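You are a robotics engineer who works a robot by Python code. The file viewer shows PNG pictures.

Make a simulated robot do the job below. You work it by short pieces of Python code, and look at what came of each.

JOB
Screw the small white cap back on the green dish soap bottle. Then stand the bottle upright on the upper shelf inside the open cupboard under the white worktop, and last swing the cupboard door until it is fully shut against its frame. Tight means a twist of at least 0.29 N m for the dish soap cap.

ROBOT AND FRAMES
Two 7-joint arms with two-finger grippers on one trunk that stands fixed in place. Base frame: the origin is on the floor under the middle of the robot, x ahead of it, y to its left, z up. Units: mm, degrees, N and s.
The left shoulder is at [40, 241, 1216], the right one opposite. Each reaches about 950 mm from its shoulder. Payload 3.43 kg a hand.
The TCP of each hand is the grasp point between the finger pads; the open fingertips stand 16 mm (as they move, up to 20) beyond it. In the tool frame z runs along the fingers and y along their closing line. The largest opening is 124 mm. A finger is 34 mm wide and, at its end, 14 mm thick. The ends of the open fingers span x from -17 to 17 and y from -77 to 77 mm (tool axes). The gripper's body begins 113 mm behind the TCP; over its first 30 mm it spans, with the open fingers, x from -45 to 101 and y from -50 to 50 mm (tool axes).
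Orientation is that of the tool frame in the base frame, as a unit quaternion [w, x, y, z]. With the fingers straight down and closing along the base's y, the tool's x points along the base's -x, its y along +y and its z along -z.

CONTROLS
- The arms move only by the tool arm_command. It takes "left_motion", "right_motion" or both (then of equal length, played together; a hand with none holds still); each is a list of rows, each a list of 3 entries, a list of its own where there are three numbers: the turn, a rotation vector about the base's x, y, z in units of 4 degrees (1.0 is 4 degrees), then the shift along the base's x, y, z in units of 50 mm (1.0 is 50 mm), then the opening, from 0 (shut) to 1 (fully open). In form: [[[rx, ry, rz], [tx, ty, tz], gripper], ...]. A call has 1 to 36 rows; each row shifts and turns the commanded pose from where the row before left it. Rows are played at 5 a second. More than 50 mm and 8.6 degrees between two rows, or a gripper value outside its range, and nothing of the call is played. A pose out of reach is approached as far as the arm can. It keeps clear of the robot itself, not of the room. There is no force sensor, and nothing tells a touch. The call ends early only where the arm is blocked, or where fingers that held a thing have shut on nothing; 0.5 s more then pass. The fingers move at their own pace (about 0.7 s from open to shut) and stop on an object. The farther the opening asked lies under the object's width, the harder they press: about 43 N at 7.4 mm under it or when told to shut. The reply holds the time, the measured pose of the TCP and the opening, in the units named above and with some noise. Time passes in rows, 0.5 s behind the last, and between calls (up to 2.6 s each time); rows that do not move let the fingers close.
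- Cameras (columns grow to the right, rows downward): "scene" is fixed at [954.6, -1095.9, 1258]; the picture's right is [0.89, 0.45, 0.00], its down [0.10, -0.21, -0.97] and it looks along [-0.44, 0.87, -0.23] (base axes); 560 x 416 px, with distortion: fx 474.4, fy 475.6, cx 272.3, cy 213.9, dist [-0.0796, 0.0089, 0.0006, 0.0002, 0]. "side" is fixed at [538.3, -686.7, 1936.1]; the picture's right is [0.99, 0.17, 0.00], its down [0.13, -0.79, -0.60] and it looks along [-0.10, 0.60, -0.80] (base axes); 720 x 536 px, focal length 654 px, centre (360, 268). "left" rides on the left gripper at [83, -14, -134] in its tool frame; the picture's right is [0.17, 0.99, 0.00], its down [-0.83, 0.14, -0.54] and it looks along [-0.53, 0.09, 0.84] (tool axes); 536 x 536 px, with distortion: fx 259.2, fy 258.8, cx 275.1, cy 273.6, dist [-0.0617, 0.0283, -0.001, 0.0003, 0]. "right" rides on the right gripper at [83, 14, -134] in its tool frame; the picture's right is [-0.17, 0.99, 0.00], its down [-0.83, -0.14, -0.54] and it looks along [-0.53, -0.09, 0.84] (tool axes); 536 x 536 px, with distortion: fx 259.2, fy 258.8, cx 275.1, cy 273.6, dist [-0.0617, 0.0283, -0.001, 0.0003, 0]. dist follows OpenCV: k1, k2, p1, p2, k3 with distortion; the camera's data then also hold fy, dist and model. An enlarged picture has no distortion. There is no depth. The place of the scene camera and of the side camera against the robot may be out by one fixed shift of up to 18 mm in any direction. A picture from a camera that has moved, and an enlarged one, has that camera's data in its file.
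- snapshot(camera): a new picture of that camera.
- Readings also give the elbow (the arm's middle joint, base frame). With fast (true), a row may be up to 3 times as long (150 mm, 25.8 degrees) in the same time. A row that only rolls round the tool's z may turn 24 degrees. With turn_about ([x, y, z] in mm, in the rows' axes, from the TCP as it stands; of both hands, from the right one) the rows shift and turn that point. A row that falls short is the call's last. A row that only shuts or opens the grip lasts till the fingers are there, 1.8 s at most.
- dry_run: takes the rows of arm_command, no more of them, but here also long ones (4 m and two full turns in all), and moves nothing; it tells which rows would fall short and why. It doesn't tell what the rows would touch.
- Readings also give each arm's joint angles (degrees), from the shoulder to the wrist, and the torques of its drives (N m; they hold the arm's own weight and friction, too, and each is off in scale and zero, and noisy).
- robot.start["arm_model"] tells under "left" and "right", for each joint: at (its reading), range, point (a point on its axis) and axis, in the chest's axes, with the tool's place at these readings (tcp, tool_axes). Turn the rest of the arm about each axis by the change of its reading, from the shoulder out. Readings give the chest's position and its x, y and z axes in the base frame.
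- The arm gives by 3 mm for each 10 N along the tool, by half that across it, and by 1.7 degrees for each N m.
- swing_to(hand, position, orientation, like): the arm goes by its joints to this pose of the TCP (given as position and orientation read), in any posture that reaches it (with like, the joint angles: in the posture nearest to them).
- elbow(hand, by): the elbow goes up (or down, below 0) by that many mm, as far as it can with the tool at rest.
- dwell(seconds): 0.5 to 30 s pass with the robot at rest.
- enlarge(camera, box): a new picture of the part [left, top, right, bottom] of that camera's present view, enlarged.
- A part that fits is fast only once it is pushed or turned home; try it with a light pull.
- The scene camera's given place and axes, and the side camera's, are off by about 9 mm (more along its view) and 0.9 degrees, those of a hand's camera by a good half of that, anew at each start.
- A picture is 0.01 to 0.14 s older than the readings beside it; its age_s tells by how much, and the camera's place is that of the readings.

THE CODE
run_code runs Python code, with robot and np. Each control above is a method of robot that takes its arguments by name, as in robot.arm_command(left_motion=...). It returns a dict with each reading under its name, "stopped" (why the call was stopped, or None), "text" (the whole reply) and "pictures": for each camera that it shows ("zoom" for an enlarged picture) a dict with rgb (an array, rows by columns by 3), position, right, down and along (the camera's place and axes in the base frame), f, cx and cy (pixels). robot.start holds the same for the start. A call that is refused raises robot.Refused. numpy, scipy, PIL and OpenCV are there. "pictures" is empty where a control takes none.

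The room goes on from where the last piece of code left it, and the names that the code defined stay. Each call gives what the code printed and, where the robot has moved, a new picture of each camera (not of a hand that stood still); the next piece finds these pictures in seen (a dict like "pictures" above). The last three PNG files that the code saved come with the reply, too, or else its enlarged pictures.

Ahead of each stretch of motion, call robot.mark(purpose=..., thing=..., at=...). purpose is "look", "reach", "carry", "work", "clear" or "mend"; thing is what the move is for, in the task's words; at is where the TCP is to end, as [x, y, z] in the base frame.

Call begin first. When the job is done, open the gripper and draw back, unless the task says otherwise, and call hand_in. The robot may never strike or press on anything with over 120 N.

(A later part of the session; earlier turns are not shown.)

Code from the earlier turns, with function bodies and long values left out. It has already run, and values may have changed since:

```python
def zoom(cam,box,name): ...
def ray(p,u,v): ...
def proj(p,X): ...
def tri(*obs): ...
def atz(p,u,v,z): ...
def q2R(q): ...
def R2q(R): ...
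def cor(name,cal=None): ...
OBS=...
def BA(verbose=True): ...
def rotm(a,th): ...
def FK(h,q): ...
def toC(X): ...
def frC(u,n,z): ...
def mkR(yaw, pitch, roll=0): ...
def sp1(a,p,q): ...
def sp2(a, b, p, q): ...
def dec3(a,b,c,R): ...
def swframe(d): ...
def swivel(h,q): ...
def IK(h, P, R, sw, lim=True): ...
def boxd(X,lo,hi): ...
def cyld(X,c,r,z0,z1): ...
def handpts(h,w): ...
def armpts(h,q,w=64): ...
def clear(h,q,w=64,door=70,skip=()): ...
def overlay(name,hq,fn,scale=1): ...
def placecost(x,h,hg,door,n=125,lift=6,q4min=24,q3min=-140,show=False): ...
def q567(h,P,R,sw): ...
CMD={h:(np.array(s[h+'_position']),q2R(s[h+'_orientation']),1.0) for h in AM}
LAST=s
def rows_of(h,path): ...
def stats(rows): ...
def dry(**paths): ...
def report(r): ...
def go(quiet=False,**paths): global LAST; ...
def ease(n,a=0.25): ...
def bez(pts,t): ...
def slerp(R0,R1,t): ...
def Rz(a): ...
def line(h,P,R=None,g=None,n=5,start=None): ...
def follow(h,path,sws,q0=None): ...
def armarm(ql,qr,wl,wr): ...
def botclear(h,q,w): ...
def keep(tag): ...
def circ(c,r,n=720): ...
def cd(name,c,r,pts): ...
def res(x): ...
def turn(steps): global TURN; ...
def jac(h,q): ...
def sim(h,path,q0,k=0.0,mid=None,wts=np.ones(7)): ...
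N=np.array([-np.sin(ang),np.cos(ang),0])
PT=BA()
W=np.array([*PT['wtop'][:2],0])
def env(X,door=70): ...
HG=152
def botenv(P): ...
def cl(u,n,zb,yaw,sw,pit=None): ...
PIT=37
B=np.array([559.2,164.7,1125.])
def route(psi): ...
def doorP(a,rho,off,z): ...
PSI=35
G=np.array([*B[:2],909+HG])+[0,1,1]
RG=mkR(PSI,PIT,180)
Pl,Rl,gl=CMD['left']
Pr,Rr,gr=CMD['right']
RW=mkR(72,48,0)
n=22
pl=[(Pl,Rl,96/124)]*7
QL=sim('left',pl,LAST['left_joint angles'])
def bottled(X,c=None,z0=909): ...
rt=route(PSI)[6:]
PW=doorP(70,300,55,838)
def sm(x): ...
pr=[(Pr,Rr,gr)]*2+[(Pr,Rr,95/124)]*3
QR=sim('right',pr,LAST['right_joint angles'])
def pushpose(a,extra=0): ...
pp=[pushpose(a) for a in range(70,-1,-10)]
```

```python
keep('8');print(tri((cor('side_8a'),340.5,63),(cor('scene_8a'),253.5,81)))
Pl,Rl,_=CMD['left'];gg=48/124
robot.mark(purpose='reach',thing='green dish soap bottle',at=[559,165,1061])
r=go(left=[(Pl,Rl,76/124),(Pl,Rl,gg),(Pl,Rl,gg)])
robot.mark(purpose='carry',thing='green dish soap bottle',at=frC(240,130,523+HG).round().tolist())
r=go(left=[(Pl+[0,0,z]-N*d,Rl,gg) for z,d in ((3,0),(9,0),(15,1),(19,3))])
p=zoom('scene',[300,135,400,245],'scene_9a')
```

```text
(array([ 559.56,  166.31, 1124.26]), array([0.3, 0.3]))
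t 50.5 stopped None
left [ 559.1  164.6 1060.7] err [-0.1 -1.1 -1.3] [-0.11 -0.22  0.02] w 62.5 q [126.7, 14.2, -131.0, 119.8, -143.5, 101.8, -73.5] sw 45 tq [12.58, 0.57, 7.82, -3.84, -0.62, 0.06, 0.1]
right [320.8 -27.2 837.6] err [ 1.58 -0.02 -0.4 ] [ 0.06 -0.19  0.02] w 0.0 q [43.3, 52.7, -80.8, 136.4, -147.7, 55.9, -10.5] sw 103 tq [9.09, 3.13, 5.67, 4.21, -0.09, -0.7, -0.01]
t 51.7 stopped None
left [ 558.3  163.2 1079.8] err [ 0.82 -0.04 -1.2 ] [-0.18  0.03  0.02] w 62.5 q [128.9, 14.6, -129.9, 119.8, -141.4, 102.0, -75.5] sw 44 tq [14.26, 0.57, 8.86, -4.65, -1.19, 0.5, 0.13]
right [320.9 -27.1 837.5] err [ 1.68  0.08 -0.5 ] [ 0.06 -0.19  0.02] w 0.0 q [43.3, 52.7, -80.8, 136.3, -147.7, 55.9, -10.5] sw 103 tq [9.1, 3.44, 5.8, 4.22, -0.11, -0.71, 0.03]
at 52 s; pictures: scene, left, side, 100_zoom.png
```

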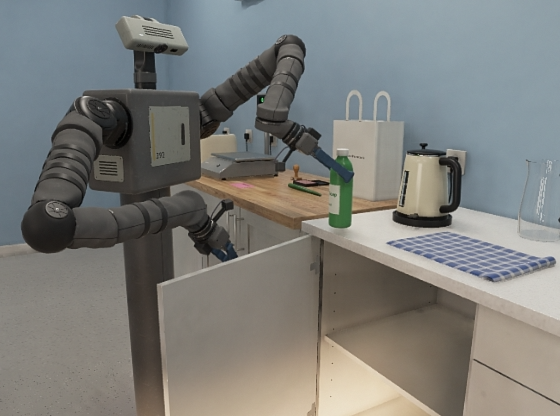

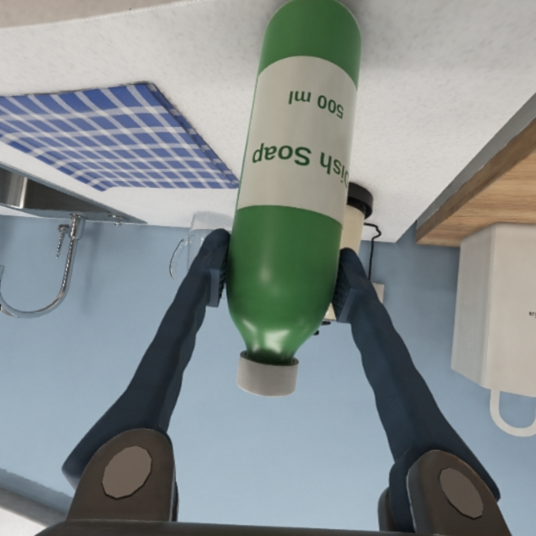

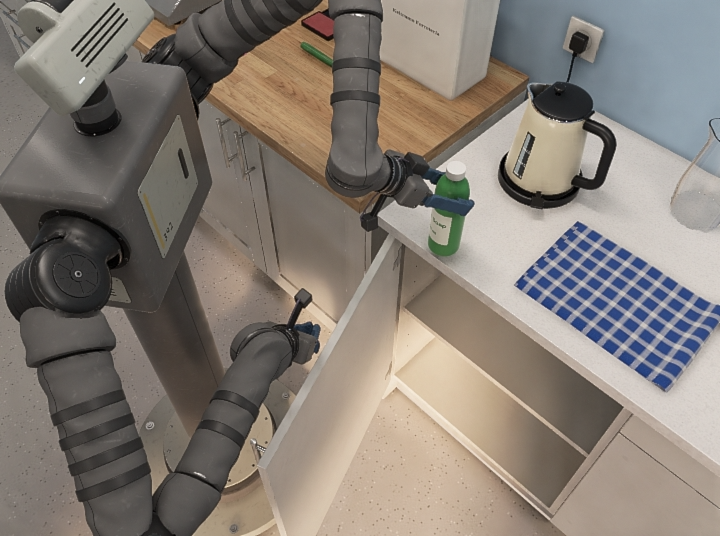

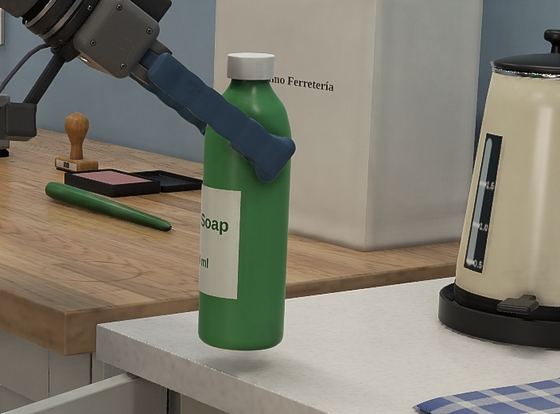

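```python
keep('9')
from scipy.interpolate import PchipInterpolator
from scipy.ndimage import gaussian_filter1d
def smoothpath(wp,n,a=.2,sig=14):
    wp=np.array(wp,float);d=np.r_[0,np.cumsum(np.linalg.norm(np.diff(wp[:,:3],axis=0),axis=1))]
    f=PchipInterpolator(d,wp);x=f(np.linspace(0,d[-1],600));L=np.r_[0,np.cumsum(np.linalg.norm(np.diff(x[:,:3],axis=0),axis=1))]
    return np.stack([np.interp(ease(n,a)*L[-1],L,x[:,k]) for k in range(wp.shape[1])],1)
c0=toC(CMD['left'][0]);print(c0)
HC=153
wp=[(c0[0],c0[1],c0[2]-HC,35),(205,-35,930,35.5),(238,-60,895,37),(252,-60,800,43),(255,-58,700,49),(254,-42,630,53),(250,5,584,56)]
pl=[(frC(u,n_,zb+HC),mkR(yaw,PIT,180),gg) for u,n_,zb,yaw in smoothpath(wp,20)]
wp2=[wp[-1],(245,60,552,57),(241,108,537,57),(240,130,531,57)]
pl2=[(frC(u,n_,zb+HC),mkR(yaw,PIT,180),gg) for u,n_,zb,yaw in smoothpath(wp2,10)]+[(frC(240,131,517+HC),mkR(57,PIT,180),gg)]
for q,p in zip(sim('left',pl+pl2,LAST['left_joint angles']),pl+pl2): print(toC(p[0]).round(),q.round(),clear('left',q,skip=('trunk',)),clear('left',q)[0],botenv(p[0]),armarm(q,LAST['right_joint angles'],64,0))
print(robot.dry_run(left_motion=rows_of('left',pl+pl2))['text'],stats(rows_of('left',pl)))
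```

```text
[ 164.36   23.19 1081.  ]
[ 166.   20. 1081.] [ 129.   14. -130.  120. -141.  102.  -76.] (150.1, 'top', 'fing') 66.4 (20, 'top') (134, 'cam', 'cam')
[ 171.   11. 1082.] [ 129.   13. -129.  119. -140.  103.  -76.] (150.8, 'top', 'fing') 63.9 (20, 'top') (127, 'cam', 'cam')
[ 181.   -5. 1083.] [ 128.   10. -127.  117. -139.  104.  -76.] (151.5, 'top', 'fing') 59.6 (21, 'top') (117, 'cam', 'cam')
[ 196.  -25. 1083.] [ 127.    7. -126.  114. -138.  105.  -76.] (152.2, 'top', 'fing') 53.5 (21, 'top') (106, 'cam', 'cam')
[ 216.  -45. 1078.] [ 126.    3. -125.  109. -136.  106.  -77.] (149.9, 'top', 'fing') 46.4 (21, 'top') (98, 'cam', 'cam')
[ 233.  -58. 1059.] [ 123.   -1. -125.  105. -137.  106.  -76.] (134.3, 'top', 'fing') 39.9 (26, 'top') (90, 'cam', 'cam')
[ 242.  -60. 1032.] [ 119.   -3. -127.  101. -137.  106.  -74.] (110.1, 'top', 'fing') 35.7 (28, 'top') (86, 'cam', 'cam')
[ 247.  -60. 1003.] [ 116.   -6. -128.   98. -138.  106.  -73.] (85.1, 'top', 'fing') 32.1 (28, 'top') (87, 'cam', 'cam')
[251. -60. 975.] [ 112.   -7. -130.   95. -139.  106.  -71.] (62.8, 'top', 'fing') 28.9 (28, 'top') (88, 'wrist', 'cam')
[252. -60. 946.] [ 108.   -9. -131.   92. -140.  106.  -69.] (46.2, 'top', 'fing') 26.1 (28, 'top') (74, 'wrist', 'cam')
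[254. -60. 917.] [ 104.  -11. -133.   88. -140.  106.  -68.] (32.4, 'top', 'fing') 23.6 (28, 'top') (63, 'wrist', 'cam')
[255. -59. 888.] [ 100.  -12. -134.   84. -141.  106.  -67.] (32.0, 'top', 'fing') 21.3 (28, 'top') (59, 'wrist', 'cam')
[255. -58. 859.] [  96.  -13. -136.   79. -141.  106.  -66.] (36.5, 'top', 'fing') 19.2 (30, 'top') (55, 'wrist', 'body')
[255. -55. 830.] [  92.  -14. -137.   75. -142.  105.  -66.] (53.7, 'top', 'fing') 17.5 (38, 'top') (55, 'wrist', 'body')
[254. -49. 802.] [  88.  -15. -139.   70. -142.  104.  -66.] (63.1, 'door', 'body') 16.6 (34, 'top') (60, 'wrist', 'body')
[254. -38. 775.] [  84.  -15. -140.   64. -143.  102.  -66.] (61.2, 'door', 'wrist') 16.2 (45, 'top') (71, 'fore', 'cam')
[252. -21. 756.] [  81.  -14. -141.   60. -143.  101.  -66.] (62.7, 'door', 'wrist') 17.4 (59, 'top') (81, 'fore', 'cam')
[251.  -7. 745.] [  79.  -14. -141.   57. -143.   99.  -67.] (66.6, 'door', 'wrist') 18.7 (61, 'rail') (91, 'fore', 'cam')
[250.   2. 739.] [  78.  -13. -141.   56. -143.   98.  -67.] (66.1, 'door', 'fore') 19.5 (62, 'rail') (97, 'fore', 'cam')
[250.   5. 737.] [  78.  -13. -141.   55. -143.   98.  -67.] (65.9, 'door', 'fore') 19.8 (63, 'rail') (99, 'fore', 'cam')
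[250.   8. 734.] [  77.  -13. -141.   55. -143.   98.  -67.] (65.5, 'door', 'fore') 20.2 (65, 'rail') (101, 'fore', 'cam')
[249.  19. 727.] [  76.  -12. -141.   53. -143.   96.  -67.] (62.8, 'door', 'fore') 21.1 (56, 'shelf') (108, 'fore', 'cam')
[247.  33. 718.] [  74.  -11. -141.   50. -143.   95.  -68.] (59.5, 'door', 'fore') 22.4 (44, 'shelf') (117, 'fore', 'cam')
[246.  49. 710.] [  73.  -10. -141.   48. -144.   93.  -68.] (57.1, 'door', 'fore') 23.8 (35, 'shelf') (127, 'fore', 'cam')
[245.  64. 703.] [  72.  -10. -141.   45. -144.   91.  -69.] (53.4, 'door', 'fore') 25.4 (28, 'shelf') (137, 'fore', 'cam')
[243.  81. 698.] [  71.   -9. -141.   43. -144.   89.  -70.] (50.9, 'door', 'fore') 27.0 (23, 'shelf') (147, 'fore', 'cam')
[242.  97. 693.] [  70.   -8. -141.   41. -144.   87.  -70.] (40.9, 'top', 'fore') 28.5 (18, 'shelf') (157, 'fore', 'cam')
[241. 113. 688.] [  69.   -7. -140.   38. -143.   84.  -71.] (28.7, 'top', 'fore') 28.7 (13, 'shelf') (166, 'fore', 'cam')
[240. 126. 685.] [  68.   -7. -140.   35. -143.   82.  -73.] (20.1, 'top', 'fore') 20.1 (10, 'shelf') (171, 'elbow', 'cam')
[240. 130. 684.] [  67.   -7. -140.   34. -143.   82.  -73.] (17.3, 'top', 'fore') 17.3 (9, 'shelf') (171, 'elbow', 'cam')
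[240. 131. 670.] [  63.   -8. -139.   27. -142.   79.  -75.] (22.6, 'top', 'fore') 22.6 (-5, 'shelf') (154, 'elbow', 'cam')
every row is in reach (20, np.float64(1.9), np.float64(29.0))
at 52 s; pictures: scene, side
```

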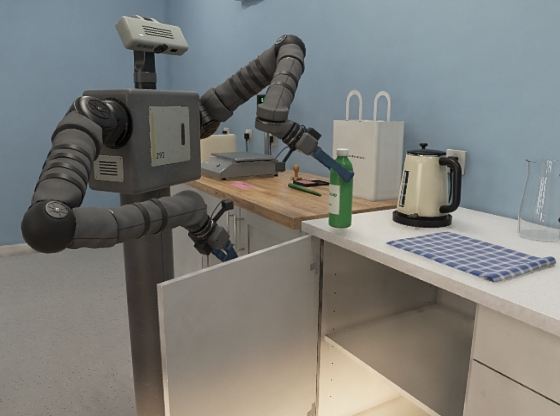

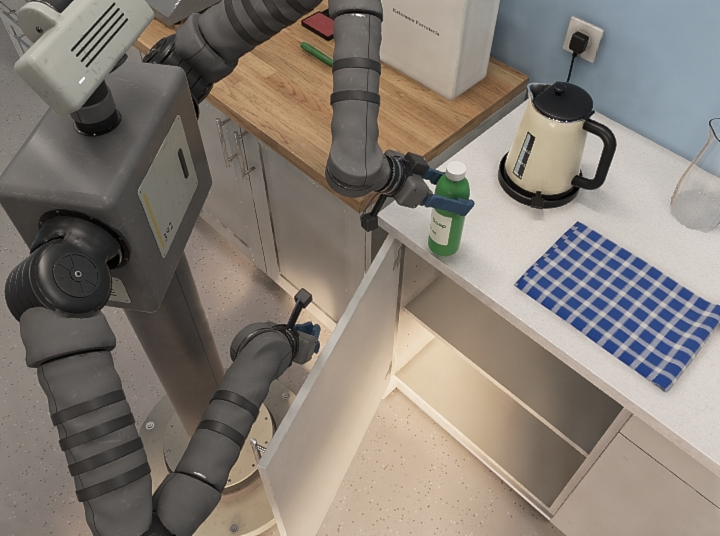

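```python
robot.mark(purpose='carry',thing='green dish soap bottle',at=frC(240,130,523+HG).round().tolist())
r=go(left=pl);print(clear('left',r['left_joint angles'],skip=('trunk',)))
p=zoom('scene',[270,190,450,380],'scene_10a')
p=zoom('side',[330,200,530,400],'side_10a')
```

```text
t 56.1 stopped None
left [618.3  97.6 736.9] err [ 1.1  -1.62 -0.1 ] [-0.3  -0.4  -0.26] w 62.5 q [76.6, -11.9, -138.5, 54.9, -146.8, 99.2, -67.9] sw 52 tq [16.74, -1.93, 5.16, -4.21, -1.05, 0.53, 0.1]
right [321.  -27.2 837.5] err [ 1.78 -0.02 -0.5 ] [ 0.06 -0.19  0.02] w 0.0 q [43.2, 52.7, -80.8, 136.4, -147.7, 55.9, -10.5] sw 103 tq [9.33, 3.47, 5.76, 4.14, -0.05, -0.69, -0.01]
(66.0, 'door', 'fore')
at 56 s; pictures: scene, left, side, 105_zoom.png, 106_zoom.png
```

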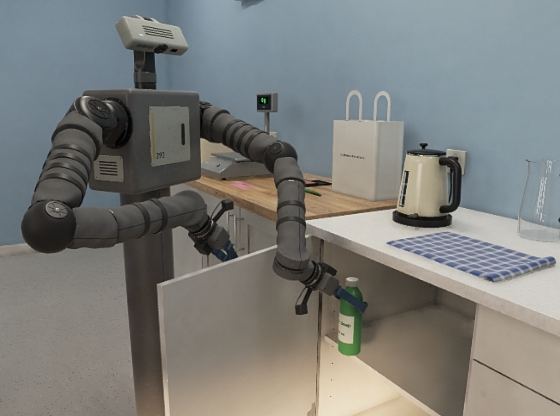

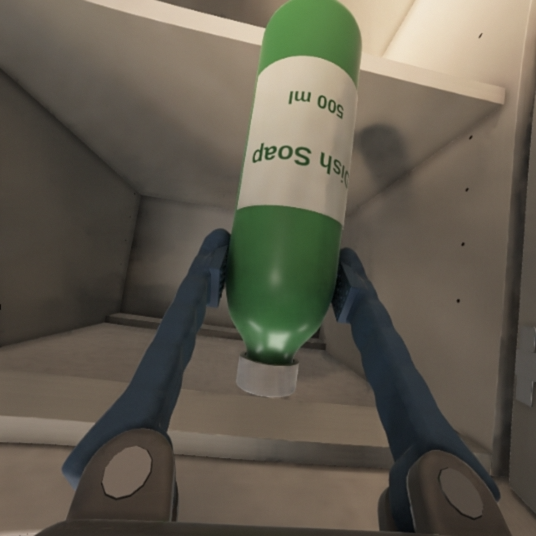

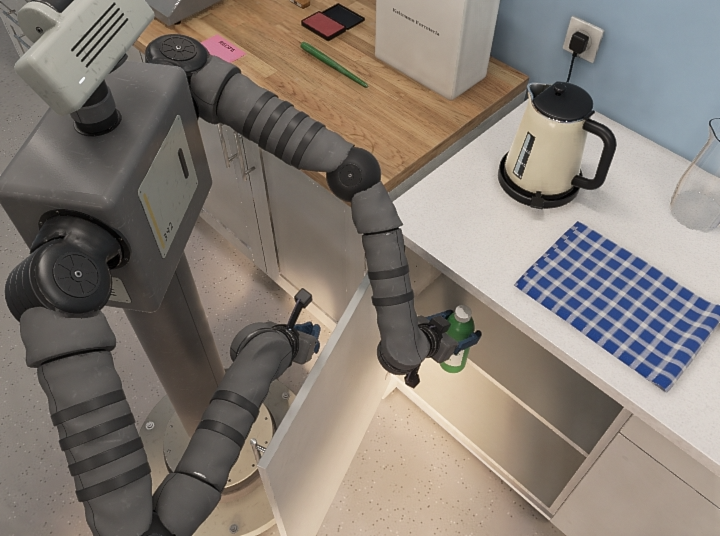

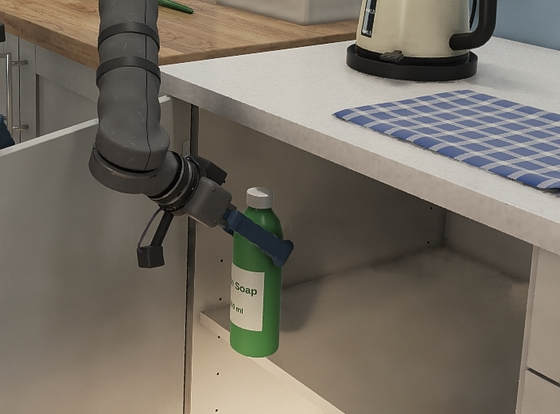

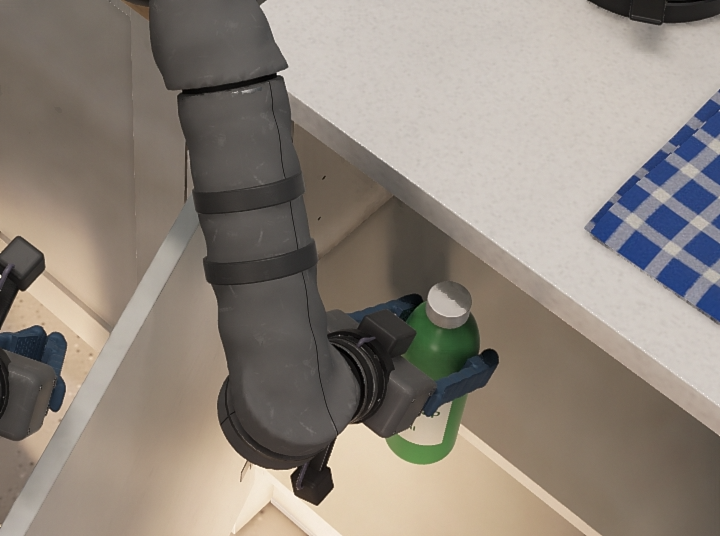

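```python
keep('10')
print([proj(cor('left_10'),PT[k]) for k in ('shL','hole1','hole2','hole3')])
OBS['shL']+=[('left_10',504,103,1)];OBS['hole1']+=[('left_10',463,244,1)];OBS['hole2']+=[('left_10',467,189,1)];OBS['hole3']+=[('left_10',470.5,137,1)]
PT=BA(False);print(toC(PT['shL']),toC(PT['wtop']),toC(PT['dI']))
for uv in ((100,14),(250,43),(400,79)): print(toC(atz(cor('left_10'),*uv,PT['shL'][2])))
ZS=PT['shL'][2]
wp2=[wp[-1],(246,60,ZS+30,56.5),(243,108,ZS+14,57),(242,129,ZS+6,57)]
pl2=[(frC(u,n_,zb+HC),mkR(yaw,PIT,180),gg) for u,n_,zb,yaw in smoothpath(wp2,12)]
ex=[(frC(242,130,ZS-4+HC),mkR(57,PIT,180),gg)]
for q,p in zip(sim('left',pl2+ex,LAST['left_joint angles']),pl2+ex): print(toC(p[0]).round(),q.round(),clear('left',q,skip=('trunk',)),clear('left',q,skip=('trunk','top','rail')),botenv(p[0]))
print(robot.dry_run(left_motion=rows_of('left',pl2+ex))['text'])
overlay('side_10a',[('left',LAST['left_joint angles'],62)],'o1.png');overlay('scene_10a',[('left',LAST['left_joint angles'],62)],'o2.png',1.5)
```

```text
[array([504.39, 104.91]), array([463.89, 244.21]), array([467.87, 189.23]), array([471.5 , 137.15])]
[ 40.39  72.91 521.06] [  0.12   0.27 908.92] [ 243.71 -516.96  876.03]
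[439.33  81.64 521.06]
[303.77  73.89 521.06]
[154.85  73.63 521.06]
[250.   7. 735.] [  76.  -12. -139.   55. -147.   99.  -68.] (64.8, 'door', 'fore') (64.8, 'door', 'fore') (64, 'rail')
[249.  15. 730.] [  76.  -11. -139.   54. -147.   98.  -68.] (62.4, 'door', 'fore') (62.4, 'door', 'fore') (61, 'shelf')
[248.  26. 722.] [  74.  -11. -139.   52. -147.   97.  -69.] (59.2, 'door', 'fore') (59.2, 'door', 'fore') (49, 'shelf')
[248.  38. 715.] [  73.  -10. -139.   50. -147.   95.  -69.] (56.7, 'door', 'fore') (56.7, 'door', 'fore') (40, 'shelf')
[247.  51. 708.] [  72.   -9. -139.   48. -147.   93.  -70.] (53.9, 'door', 'fore') (53.9, 'door', 'fore') (33, 'shelf')
[246.  64. 702.] [  71.   -9. -138.   45. -147.   92.  -70.] (50.9, 'door', 'fore') (50.9, 'door', 'fore') (27, 'shelf')
[245.  78. 698.] [  70.   -8. -138.   43. -147.   90.  -71.] (48.9, 'door', 'fore') (48.9, 'door', 'fore') (23, 'shelf')
[244.  91. 693.] [  69.   -7. -138.   41. -147.   88.  -72.] (44.1, 'top', 'fore') (47.3, 'door', 'fore') (18, 'shelf')
[243. 105. 689.] [  68.   -7. -138.   38. -147.   86.  -73.] (34.4, 'top', 'fore') (44.5, 'door', 'fore') (14, 'shelf')
[243. 118. 684.] [  67.   -7. -137.   35. -146.   84.  -74.] (25.7, 'top', 'fore') (40.0, 'door', 'fore') (9, 'shelf')
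[242. 126. 681.] [  66.   -7. -137.   32. -146.   83.  -75.] (20.8, 'top', 'fore') (36.7, 'door', 'fore') (6, 'shelf')
[242. 129. 680.] [  65.   -7. -137.   31. -146.   82.  -75.] (19.3, 'top', 'fore') (35.5, 'door', 'fore') (5, 'shelf')
[242. 130. 670.] [  62.   -9. -136.   25. -145.   80.  -77.] (24.1, 'top', 'fore') (24.2, 'door', 'fore') (-5, 'shelf')
every row is in reach
at 56 s; pictures: scene, side, o1.png, o2.png
```

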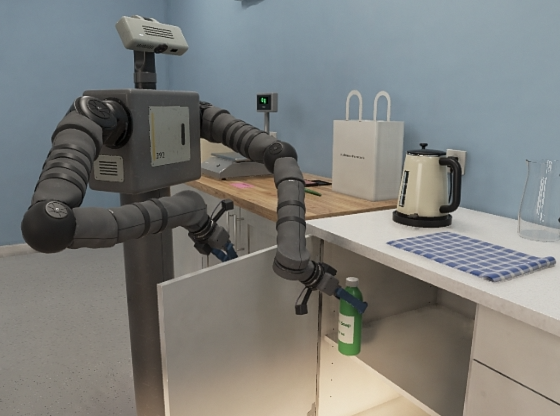

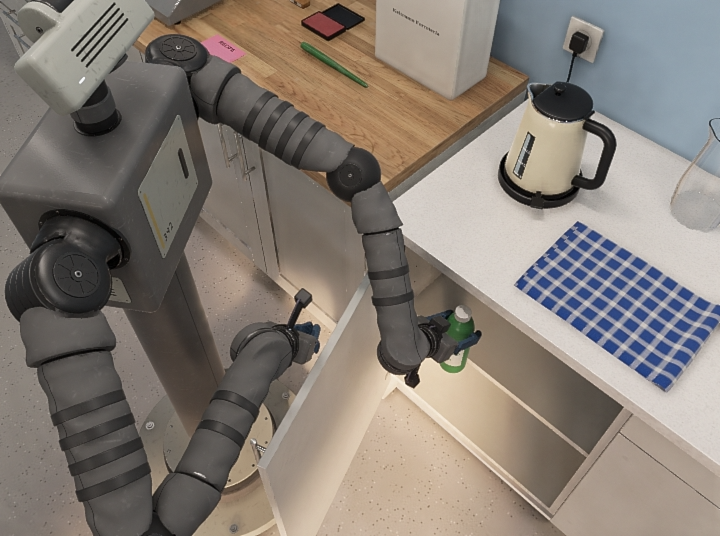

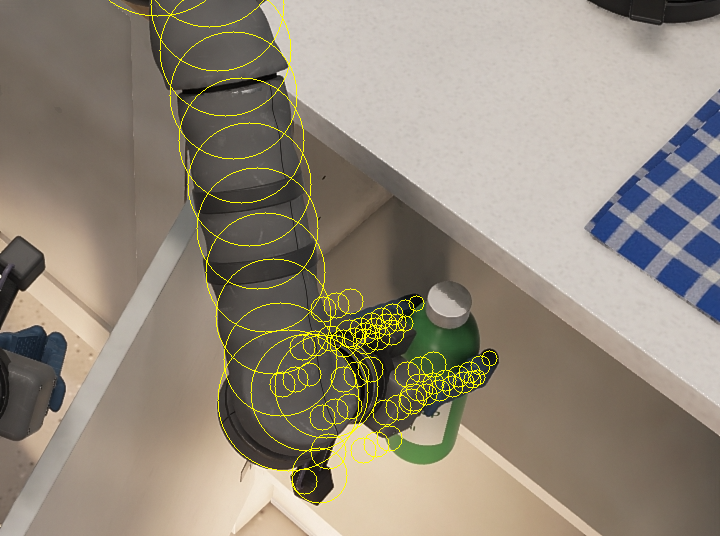

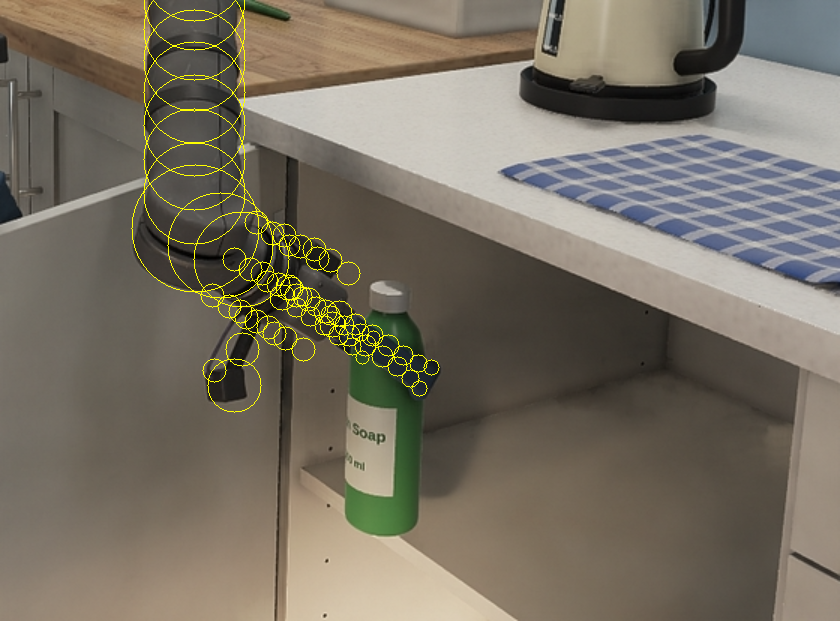

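```python
robot.mark(purpose='carry',thing='green dish soap bottle',at=frC(242,130,ZS+HG).round().tolist())
r=go(left=pl2);print(clear('left',r['left_joint angles'],skip=('trunk',)))
tq0=np.array(r['left_joint torques'])
if not r['stopped']:
    r=go(left=line('left',frC(242,130,ZS-1.5+HC),n=3));print(np.array(r['left_joint torques'])-tq0,clear('left',r['left_joint angles'],skip=('trunk',)))
p=zoom('scene',[330,270,440,380],'scene_11a')
p=zoom('side',[350,200,510,360],'side_11a')
```

```text
t 59.0 stopped None
left [681.8 203.2 678.9] err [ 0.03 -2.18 -1.16] [-0.25 -0.27 -0.04] w 62.5 q [64.8, -7.4, -137.2, 29.9, -145.1, 81.2, -74.6] sw 52 tq [18.08, -1.99, 2.01, -5.1, -1.37, 0.44, 0.16]
right [321.  -27.1 837.5] err [ 1.78  0.08 -0.5 ] [ 0.06 -0.19  0.02] w 0.0 q [43.2, 52.7, -80.8, 136.4, -147.7, 55.9, -10.5] sw 103 tq [9.24, 3.31, 5.77, 4.25, -0.04, -0.72, 0.0]
(20.5, 'top', 'fore')
t 60.1 stopped None
left [682.7 204.8 675.8] err [ 0.36 -1.4   3.24] [-0.25 -0.15  0.12] w 62.5 q [63.8, -7.9, -136.9, 27.6, -144.7, 80.4, -75.5] sw 53 tq [14.08, -1.9, 2.03, -4.32, -0.29, -0.42, 0.15]
right [320.6 -27.3 837.6] err [ 1.38 -0.12 -0.4 ] [ 0.23 -0.24  0.09] w 0.0 q [43.2, 52.7, -80.8, 136.4, -147.7, 55.9, -10.5] sw 103 tq [9.1, 3.07, 5.78, 4.29, -0.06, -0.68, -0.03]
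[-4.    0.09  0.02  0.78  1.08 -0.86 -0.01] (21.0, 'top', 'fore')
at 60 s; pictures: scene, left, side, 112_zoom.png, 113_zoom.png
```

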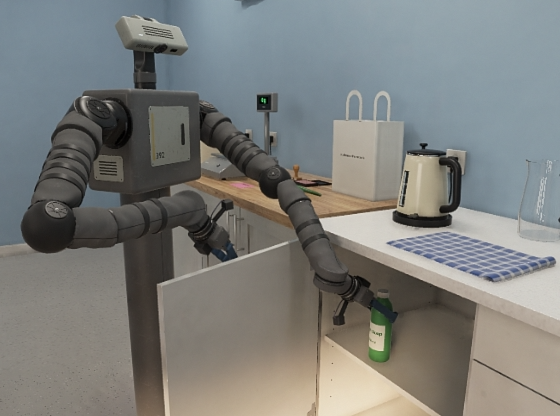

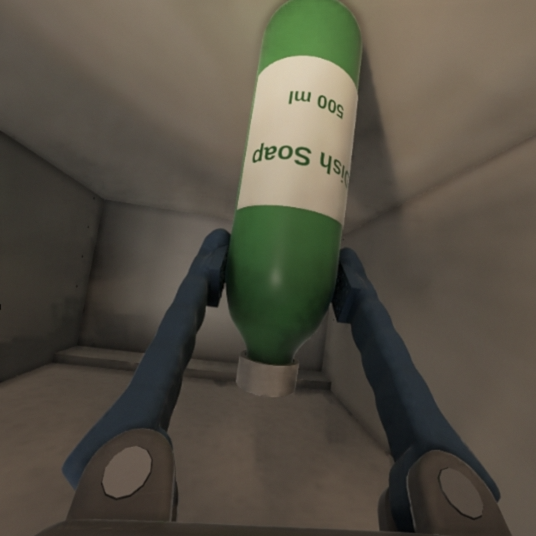

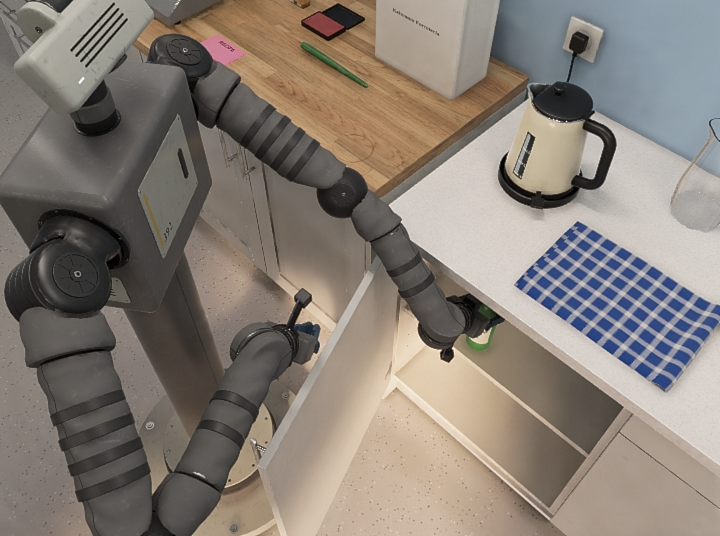

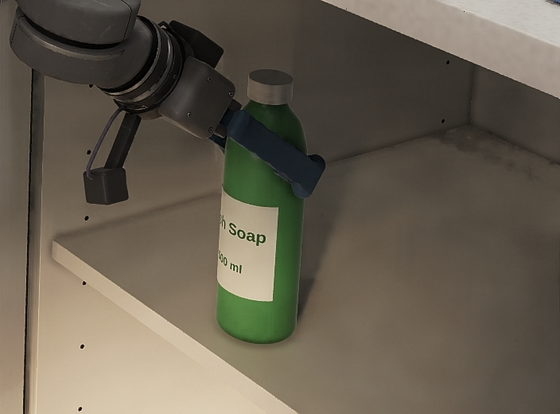

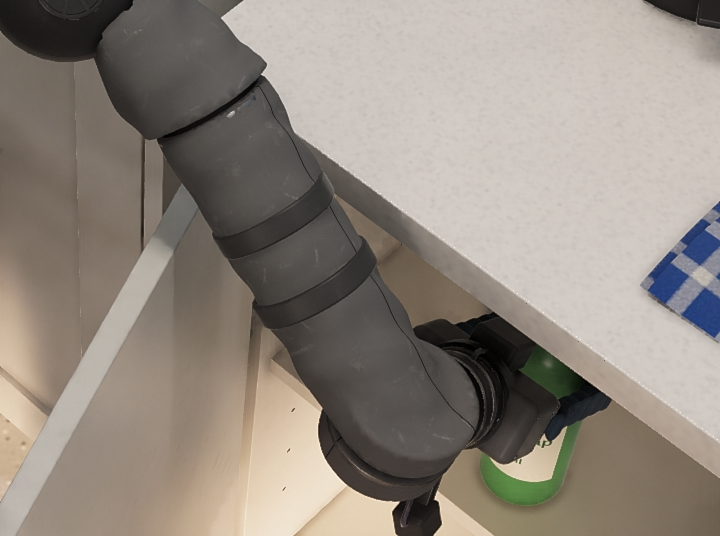

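```python
keep('11')
Pl,Rl,_=CMD['left'];c0=toC(Pl);go_=96/124
wp=[(c0[0],c0[1],c0[2]+3,57),(246,70,700,56.5),(250,5,738,55),(254,-42,790,52),(253,-58,860,48),(245,-58,950,43),(225,-42,1040,37),(190,-5,1110,32)]
pl=[(Pl+[0,0,1.5],Rl,72/124),(Pl+[0,0,3],Rl,go_),(Pl+[0,0,3],Rl,go_),(Pl+[0,0,3],Rl,go_)]+[(frC(u,n_,z),mkR(yaw,PIT,180),go_) for u,n_,z,yaw in smoothpath(wp,23)]
QL=sim('left',pl,LAST['left_joint angles']);BS=np.array(LAST['left_position'])
ok=True
for q,p in zip(QL[3:],pl[3:]):
    X,rr,nm=armpts('left',q,96);c=clear('left',q,96,skip=('trunk',));b=(bottled(X,BS,524)-rr).min();a=armarm(q,LAST['right_joint angles'],96,0)
    print(toC(p[0]).round(),c,round(b),a);ok&=c[0]>15 and b>8 and a[0]>40
print('vs door push',[armarm(QL[-1],q,96,0)[0] for q in sim('right',[x[:3] for x in pp],LAST['right_joint angles'])])
d=robot.dry_run(left_motion=rows_of('left',pl))['text'];print(d,ok)
if ok and 'every row' in d:
    robot.mark(purpose='clear',thing='green dish soap bottle',at=pl[-1][0].round().tolist())
    r=go(left=pl)
    p=zoom('scene',[330,270,440,380],'scene_12a')
    p=zoom('side',[400,260,560,400],'side_12a')
```

```text
[242. 130. 676.] (21.0, 'top', 'fore') 14 (159, 'elbow', 'cam')
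[242. 127. 677.] (22.6, 'top', 'fore') 15 (159, 'elbow', 'cam')
[243. 118. 680.] (27.7, 'top', 'fore') 15 (161, 'elbow', 'cam')
[244. 102. 686.] (37.2, 'top', 'fore') 17 (159, 'fore', 'cam')
[245.  81. 695.] (47.5, 'door', 'fore') 24 (149, 'fore', 'cam')
[247.  55. 707.] (54.1, 'door', 'fore') 41 (134, 'fore', 'cam')
[248.  29. 722.] (59.1, 'door', 'fore') 64 (117, 'fore', 'cam')
[250.   4. 739.] (64.1, 'door', 'fore') 89 (101, 'fore', 'cam')
[252. -19. 758.] (61.5, 'door', 'wrist') 115 (85, 'fore', 'cam')
[254. -38. 782.] (61.4, 'door', 'wrist') 137 (70, 'wrist', 'body')
[254. -49. 810.] (60.5, 'door', 'body') 156 (58, 'wrist', 'body')
[253. -56. 839.] (45.8, 'top', 'fing') 175 (53, 'wrist', 'body')
[253. -58. 869.] (30.2, 'top', 'fing') 193 (55, 'wrist', 'body')
[251. -58. 899.] (27.7, 'top', 'fing') 211 (57, 'wrist', 'cam')
[248. -58. 929.] (32.2, 'top', 'fing') 232 (63, 'wrist', 'cam')
[244. -58. 959.] (48.5, 'top', 'fing') 254 (76, 'wrist', 'cam')
[238. -54. 988.] (67.7, 'top', 'fing') 276 (84, 'cam', 'cam')
[ 232.  -48. 1017.] (90.8, 'top', 'fing') 297 (82, 'cam', 'cam')
[ 223.  -40. 1045.] (115.8, 'top', 'fing') 319 (89, 'cam', 'cam')
[ 213.  -30. 1070.] (139.3, 'top', 'fing') 339 (101, 'cam', 'cam')
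[ 203.  -20. 1088.] (157.3, 'top', 'fing') 354 (116, 'cam', 'cam')
[ 196.  -12. 1101.] (169.5, 'top', 'fing') 364 (127, 'cam', 'cam')
[ 192.   -7. 1108.] (176.6, 'top', 'fing') 370 (134, 'cam', 'cam')
[ 190.   -5. 1110.] (178.9, 'top', 'fing') 372 (137, 'cam', 'cam')
vs door push [130, 136, 154, 177, 203, 197, 191, 189]
every row is in reach True
t 65.9 stopped None
left [ 563.6  125.1 1108.7] err [ 1.29 -0.34 -1.3 ] [-0.11 -0.05  0.24] w 96.3 q [128.8, 13.2, -124.3, 116.4, -140.3, 104.5, -81.9] sw 47 tq [12.52, 0.96, 7.69, -4.65, -0.53, 0.18, 0.11]
right [320.8 -27.2 837.5] err [ 1.58 -0.02 -0.5 ] [-0.01 -0.11  0.05] w 0.0 q [43.2, 52.7, -80.8, 136.3, -147.7, 55.9, -10.5] sw 103 tq [9.56, 3.08, 5.81, 4.19, -0.1, -0.62, -0.01]
at 66 s; pictures: scene, left, side, 117_zoom.png, 118_zoom.png
```

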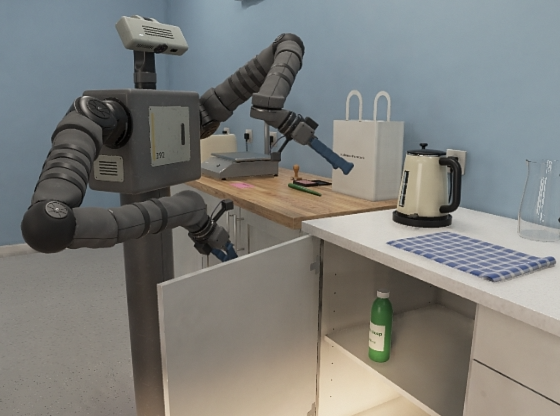

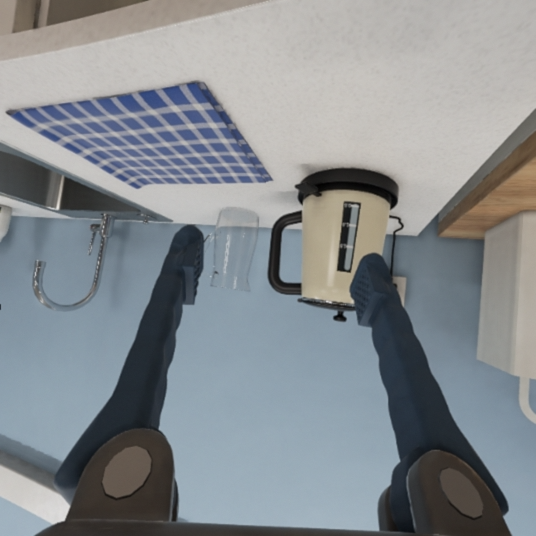

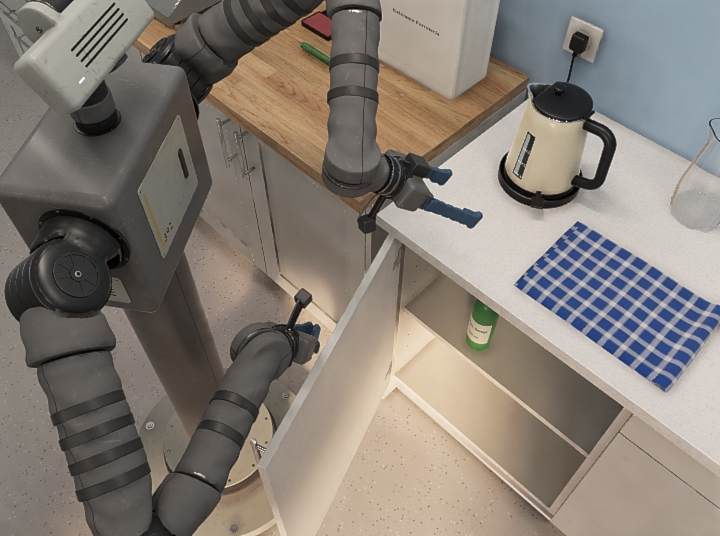

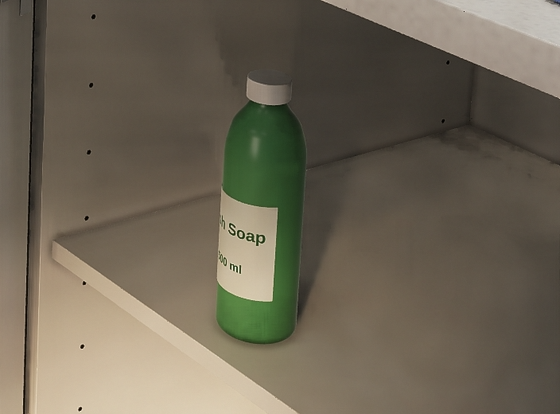

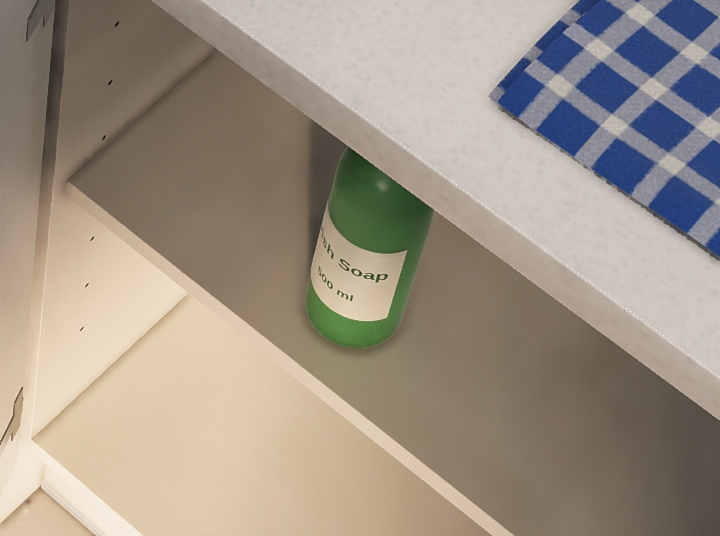

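```python
keep('12')
def dpose(a):
    t=np.clip(1-a/74.4,0,1);off=np.interp(a,[0,30,50,74.4],[22.8,22,22,31.7])
    return (doorP(a,303+47*t,off,838-38*t),mkR(78-23*t,48-14*t,0),0)
print(dpose(74.4)[0],CMD['right'][0])
A=74.4-(74.4-3)*ease(28,.22)
pr=[dpose(a) for a in A]
QR=sim('right',pr,LAST['right_joint angles'])
for a,q in list(zip(A,QR))[::3]:
    X,rr,nm=armpts('right',q,0);d=env(X,min(a,70))['door']-rr
    print(round(a),q.round(),'fing',round(d[:28].min()),'rest',round(d[28:].min()),clear('right',q,0,min(a,70),skip=('door',)),armarm(LAST['left_joint angles'],q,96,0))
d=robot.dry_run(right_motion=rows_of('right',pr+[dpose(-3)]))['text'];print(d,stats(rows_of('right',pr)))
if 'every row' in d:
    robot.mark(purpose='work',thing='cupboard door',at=dpose(0)[0].round().tolist())
    r=go(right=pr)
    p=zoom('scene',[420,270,540,390],'scene_13a')
    p=zoom('side',[520,370,680,530],'side_13a')
```

```text
[319.62 -26.32 838.  ] [319.22 -27.18 838.  ]
74 [  43.   53.  -81.  136. -148.   56.  -10.] fing 20 rest 20 (111.0, 'trunk', 'wrist') (138, 'cam', 'cam')
70 [  44.   54.  -80.  134. -144.   53.  -12.] fing -2 rest 16 (118.1, 'handle', 'body') (137, 'cam', 'cam')
62 [  45.   56.  -78.  128. -134.   47.  -17.] fing 3 rest 9 (104.0, 'handle', 'body') (141, 'cam', 'cam')
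52 [  47.   55.  -77.  119. -124.   42.  -23.] fing 4 rest 20 (92.0, 'handle', 'body') (154, 'cam', 'cam')
42 [  49.   51.  -76.  110. -117.   39.  -28.] fing 1 rest 40 (90.2, 'handle', 'body') (174, 'cam', 'cam')
32 [  50.   46.  -75.   99. -111.   38.  -33.] fing 0 rest 57 (101.7, 'handle', 'body') (198, 'cam', 'cam')
22 [  51.   39.  -73.   89. -107.   37.  -37.] fing -1 rest 69 (103.2, 'trunk', 'upper') (200, 'fing', 'cam')
13 [  53.   30.  -72.   77. -104.   35.  -40.] fing -1 rest 82 (82.8, 'top', 'fing') (192, 'fing', 'cam')
5 [  54.   23.  -71.   67. -102.   34.  -43.] fing 0 rest 91 (65.1, 'top', 'fing') (187, 'fing', 'cam')
3 [  54.   21.  -70.   63. -101.   33.  -45.] fing 0 rest 93 (58.5, 'top', 'fing') (187, 'fing', 'cam')
every row is in reach (28, np.float64(1.2), np.float64(19.8))
t 71.8 stopped None
left [ 563.7  125.2 1108.8] err [ 1.39 -0.24 -1.2 ] [-0.01 -0.03  0.28] w 96.3 q [128.9, 13.1, -124.3, 116.3, -140.3, 104.5, -81.9] sw 47 tq [12.25, 1.78, 8.19, -4.33, -0.63, 0.05, 0.13]
right [711.8   6.9 800.6] err [-1.31 -0.87 -0.93] [-0.49  0.13  0.18] w 0.0 q [53.7, 20.8, -69.5, 63.1, -102.2, 33.9, -44.7] sw 113 tq [19.08, -0.15, 6.8, 3.3, 0.15, -0.72, 0.02]
at 72 s; pictures: scene, right, side, 122_zoom.png, 123_zoom.png
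```

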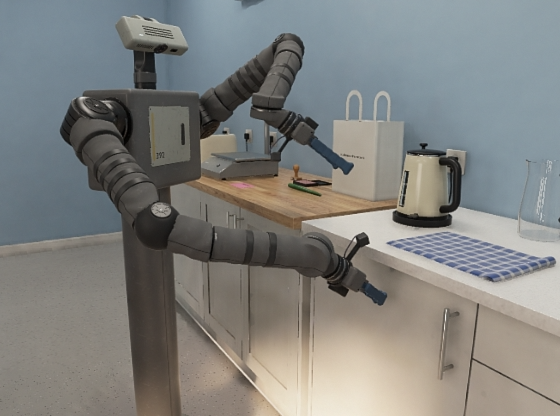

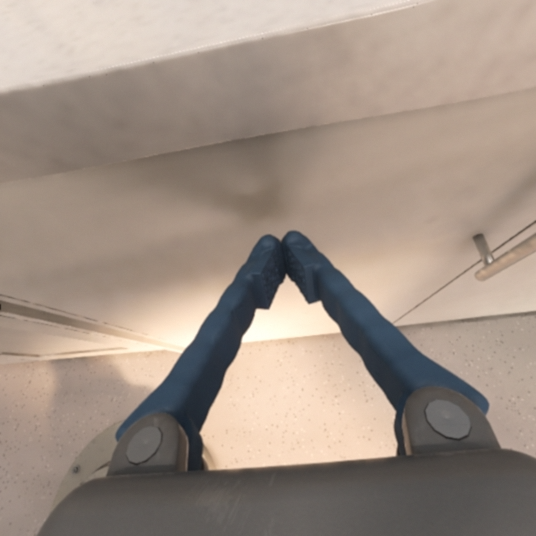

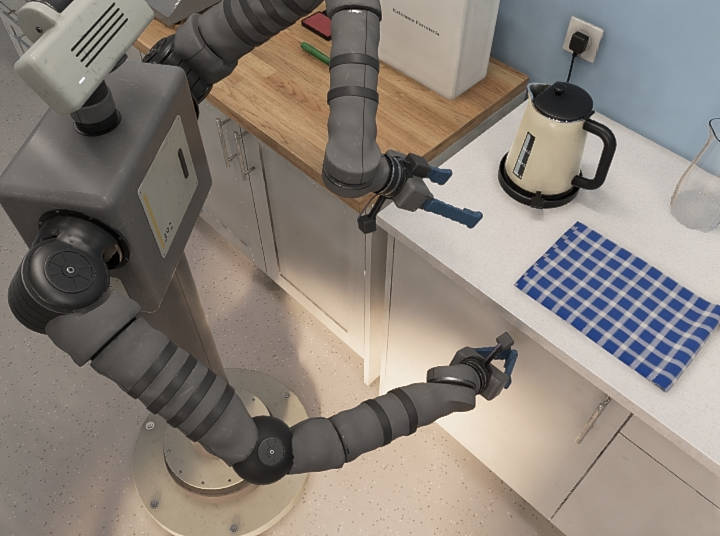

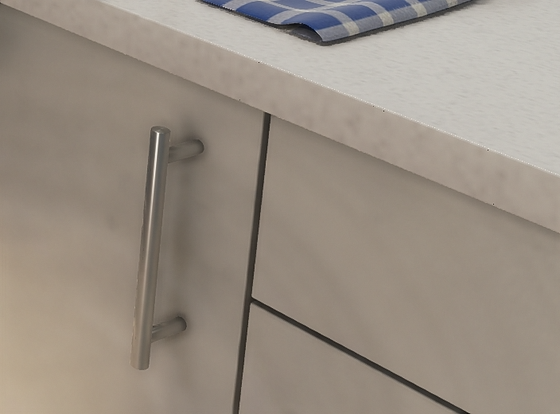

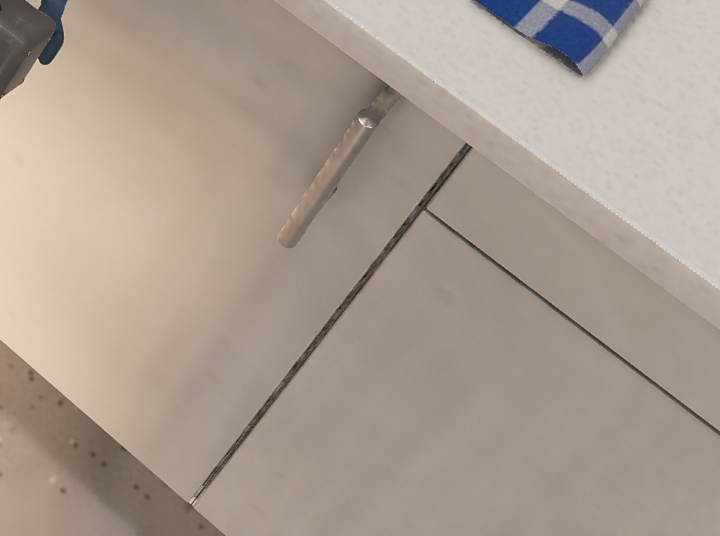

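```python
keep('13')
hT,e=tri((cor('scene_13a'),160,130),(cor('side_13a'),367,122),(cor('right_13'),480,276));print('handle',toC(hT),e)
d1=np.array([np.cos(np.radians(70)),-np.sin(np.radians(70))]);d2=np.array([-d1[1],d1[0]])
v=(toC(PT['hT'])-toC(PT['dO']))[:2];print('handle from outer corner',v@d1,v@d2,'-> outer face n',toC(hT)[1]-v@d2,'neighbour n',toC(PT['drw'])[1])
def atn(name,u,v,n_):
    o,d=ray(cor(name),u,v);return toC(o+d*(n_-(o-W)@N)/(d@N))
print('door bottom edge',atn('side_13a',0,340,41.5),atn('side_13a',189,503,41.5),atn('side_13',386,367,41.5),'neighbour',atn('side_13a',195,506,41.5),atn('side_13a',227,536,41.5))
p=zoom('side',[345,200,465,400],'side_13b')
p=zoom('right',[360,190,536,350],'right_13a')
p=zoom('right',[0,250,220,400],'right_13b')
```

```text
handle [548.68   8.13 797.81] [35.49 31.79 59.91]
handle from outer corner -43.90867101031678 -39.33388133005073 -> outer face n 47.46430923583984 neighbour n 41.8664278607506
door bottom edge [436.14  41.5  144.47] [625.19  41.5  147.52] [ 22.07  41.5  213.57] neighbour [629.94  41.5  151.07] [661.27  41.5  147.73]
at 72 s; pictures: 125_zoom.png, 126_zoom.png, 127_zoom.png
```

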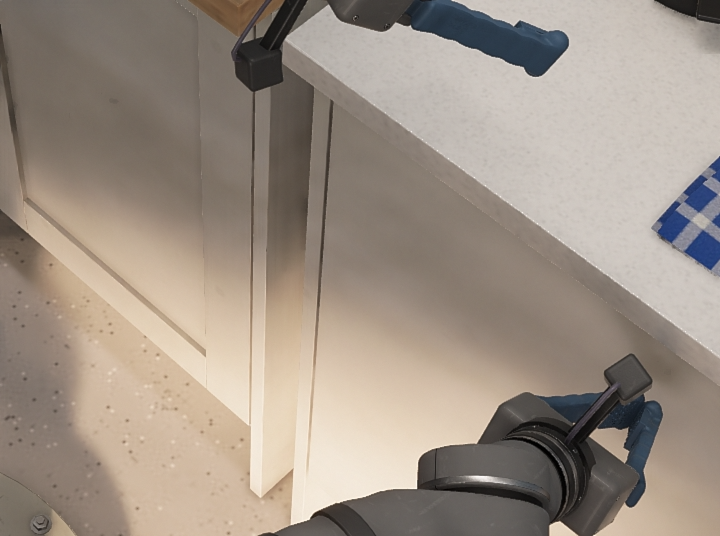

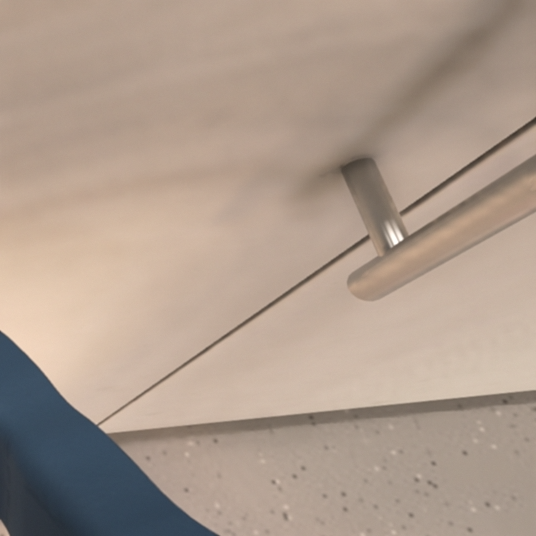

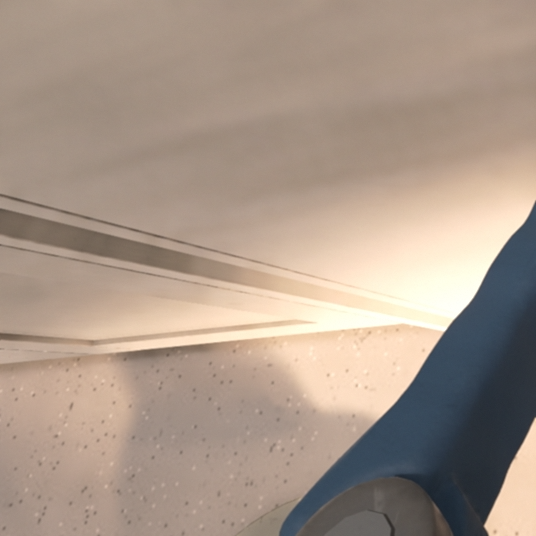

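```python
hB,e=tri((cor('scene_13a'),141,365),(cor('side_13a'),287,241),(cor('right_13a'),362,286));print('handle low',toC(hB),e,'face n',toC(hB)[1]-v@d2)
hT,e=tri((cor('scene_13a'),160,130),(cor('side_13a'),367,122));print('handle top',toC(hT),e,'face n',toC(hT)[1]-v@d2)
f,e=tri((cor('scene_13a'),181,325),(cor('right_13a'),357,165));print('post foot',toC(f),e)
print('hinge-side edge',atn('side_13b',332,101,41.8),atn('side_13b',318,330,41.8),atn('right_13b',0,195,41.8),atn('right_13b',300,272,41.8))
print('free edge',atn('side_13a',466,144,41.8),atn('scene_13a',265,112,41.8),atn('right_13a',536,117,41.8),atn('right_13a',100,424,41.8))
print('bottom line',atn('right_13',340,332,41.8),atn('right_13a',110,433,41.8),atn('right_13a',536,391,41.8),atn('right_13',247,343,41.8))
```

```text
handle low [577.89   3.08 670.06] [1.91 1.58 1.46] face n 42.41823920655272
handle top [579.06  -0.81 841.02] [0.75 0.75] face n 38.5219135912819
post foot [577.31  41.07 689.85] [0.28 0.28]
hinge-side edge [ 20.55  41.8  814.22] [ 22.8   41.8  457.87] [ 10.14  41.8  693.37] [ 10.79  41.8  466.49]
free edge [623.72  41.8  815.23] [622.62  41.8  861.39] [622.72  41.8  706.6 ] [629.64  41.8  190.08]
bottom line [485.84  41.8  133.06] [656.85  41.8  128.37] [1058.32   41.8   128.61] [186.86  41.8   96.03]
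at 72 s; pictures: none, as the robot has not moved
```

```python
def vline(obs):
    A=[];b=[]
    for nm,u,v in obs:
        o,d=ray(cor(nm),u,v);nn=np.array([-d[1],d[0]]);nn/=np.linalg.norm(nn);A.append(nn);b.append(nn@o[:2])
    x=np.linalg.lstsq(np.array(A),np.array(b),rcond=None)[0];return toC([*x,0])[:2],np.array(A)@x-b
print('frame inner front edge',vline([('side_r',452,65),('side_r',163,459),('scene_s',513,67),('scene_s',478,414),('scene_t',301,331),('right_c',100,110),('right_c',133,345)]))
print('door free outer edge',vline([('side_13a',466,144),('side_13a',189,502),('scene_13a',265,112),('scene_13a',232,412),('right_13a',536,117),('right_13a',405,210)]))
print('door hinge outer edge',vline([('side_13b',332,101),('side_13b',318,330),('right_13b',0,195),('right_13b',300,272),('scene_13',312,330)]))
print('door thickness',np.linalg.norm(PT['dO']-PT['dI']))
```

```text
frame inner front edge (array([607.9,  60.6]), array([-1.21,  0.98, -0.32,  1.54, -1.03,  0.33, -0.21]))
door free outer edge (array([623.54,  41.41]), array([ 0.19,  1.21, -0.52, -0.74, -0.73, -0.08]))
door hinge outer edge (array([25.44, 36.17]), array([-0.14,  1.58,  0.6 ,  0.79, -2.72]))
door thickness 16.08510249073438
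at 72 s; pictures: none, as the robot has not moved
```

```python
Pr,Rr,_=CMD['right'];T=Pr-95*N+[0,0,55]
pr=[(P,R,min(1,(i+1)/5)) for i,(P,R,g) in enumerate(line('right',T,n=8))]
QR=sim('right',pr,LAST['right_joint angles']);print([(clear('right',q,124,0)[0],armarm(LAST['left_joint angles'],q,96,124)[0]) for q in QR])
d=robot.dry_run(right_motion=rows_of('right',pr))['text'];print(d)
if 'every row' in d:
    robot.mark(purpose='clear',thing='cupboard door',at=T.round().tolist())
    r=go(right=pr)
    p=zoom('scene',[420,270,540,390],'scene_14a')
    p=zoom('side',[520,370,680,530],'side_14a')
```

```text
[(21.0, 187), (32.9, 186), (48.7, 187), (59.8, 189), (66.5, 193), (76.6, 199), (85.9, 203), (89.3, 204)]
every row is in reach
t 73.9 stopped None
left [ 563.7  125.2 1108.8] err [ 1.39 -0.24 -1.2 ] [-0.01 -0.03  0.28] w 96.3 q [128.9, 13.1, -124.3, 116.3, -140.3, 104.5, -81.9] sw 47 tq [12.41, 0.76, 8.06, -4.55, -0.61, 0.1, 0.13]
right [660.2 -72.4 857.4] err [ 1.58 -2.35  0.87] [ 0.07  0.08 -0.25] w 123.8 q [53.1, 38.7, -69.2, 86.6, -108.0, 36.2, -32.4] sw 106 tq [16.52, 2.67, 8.03, 3.08, 0.25, -0.86, -0.05]
at 74 s; pictures: scene, right, side, 130_zoom.png, 131_zoom.png
```

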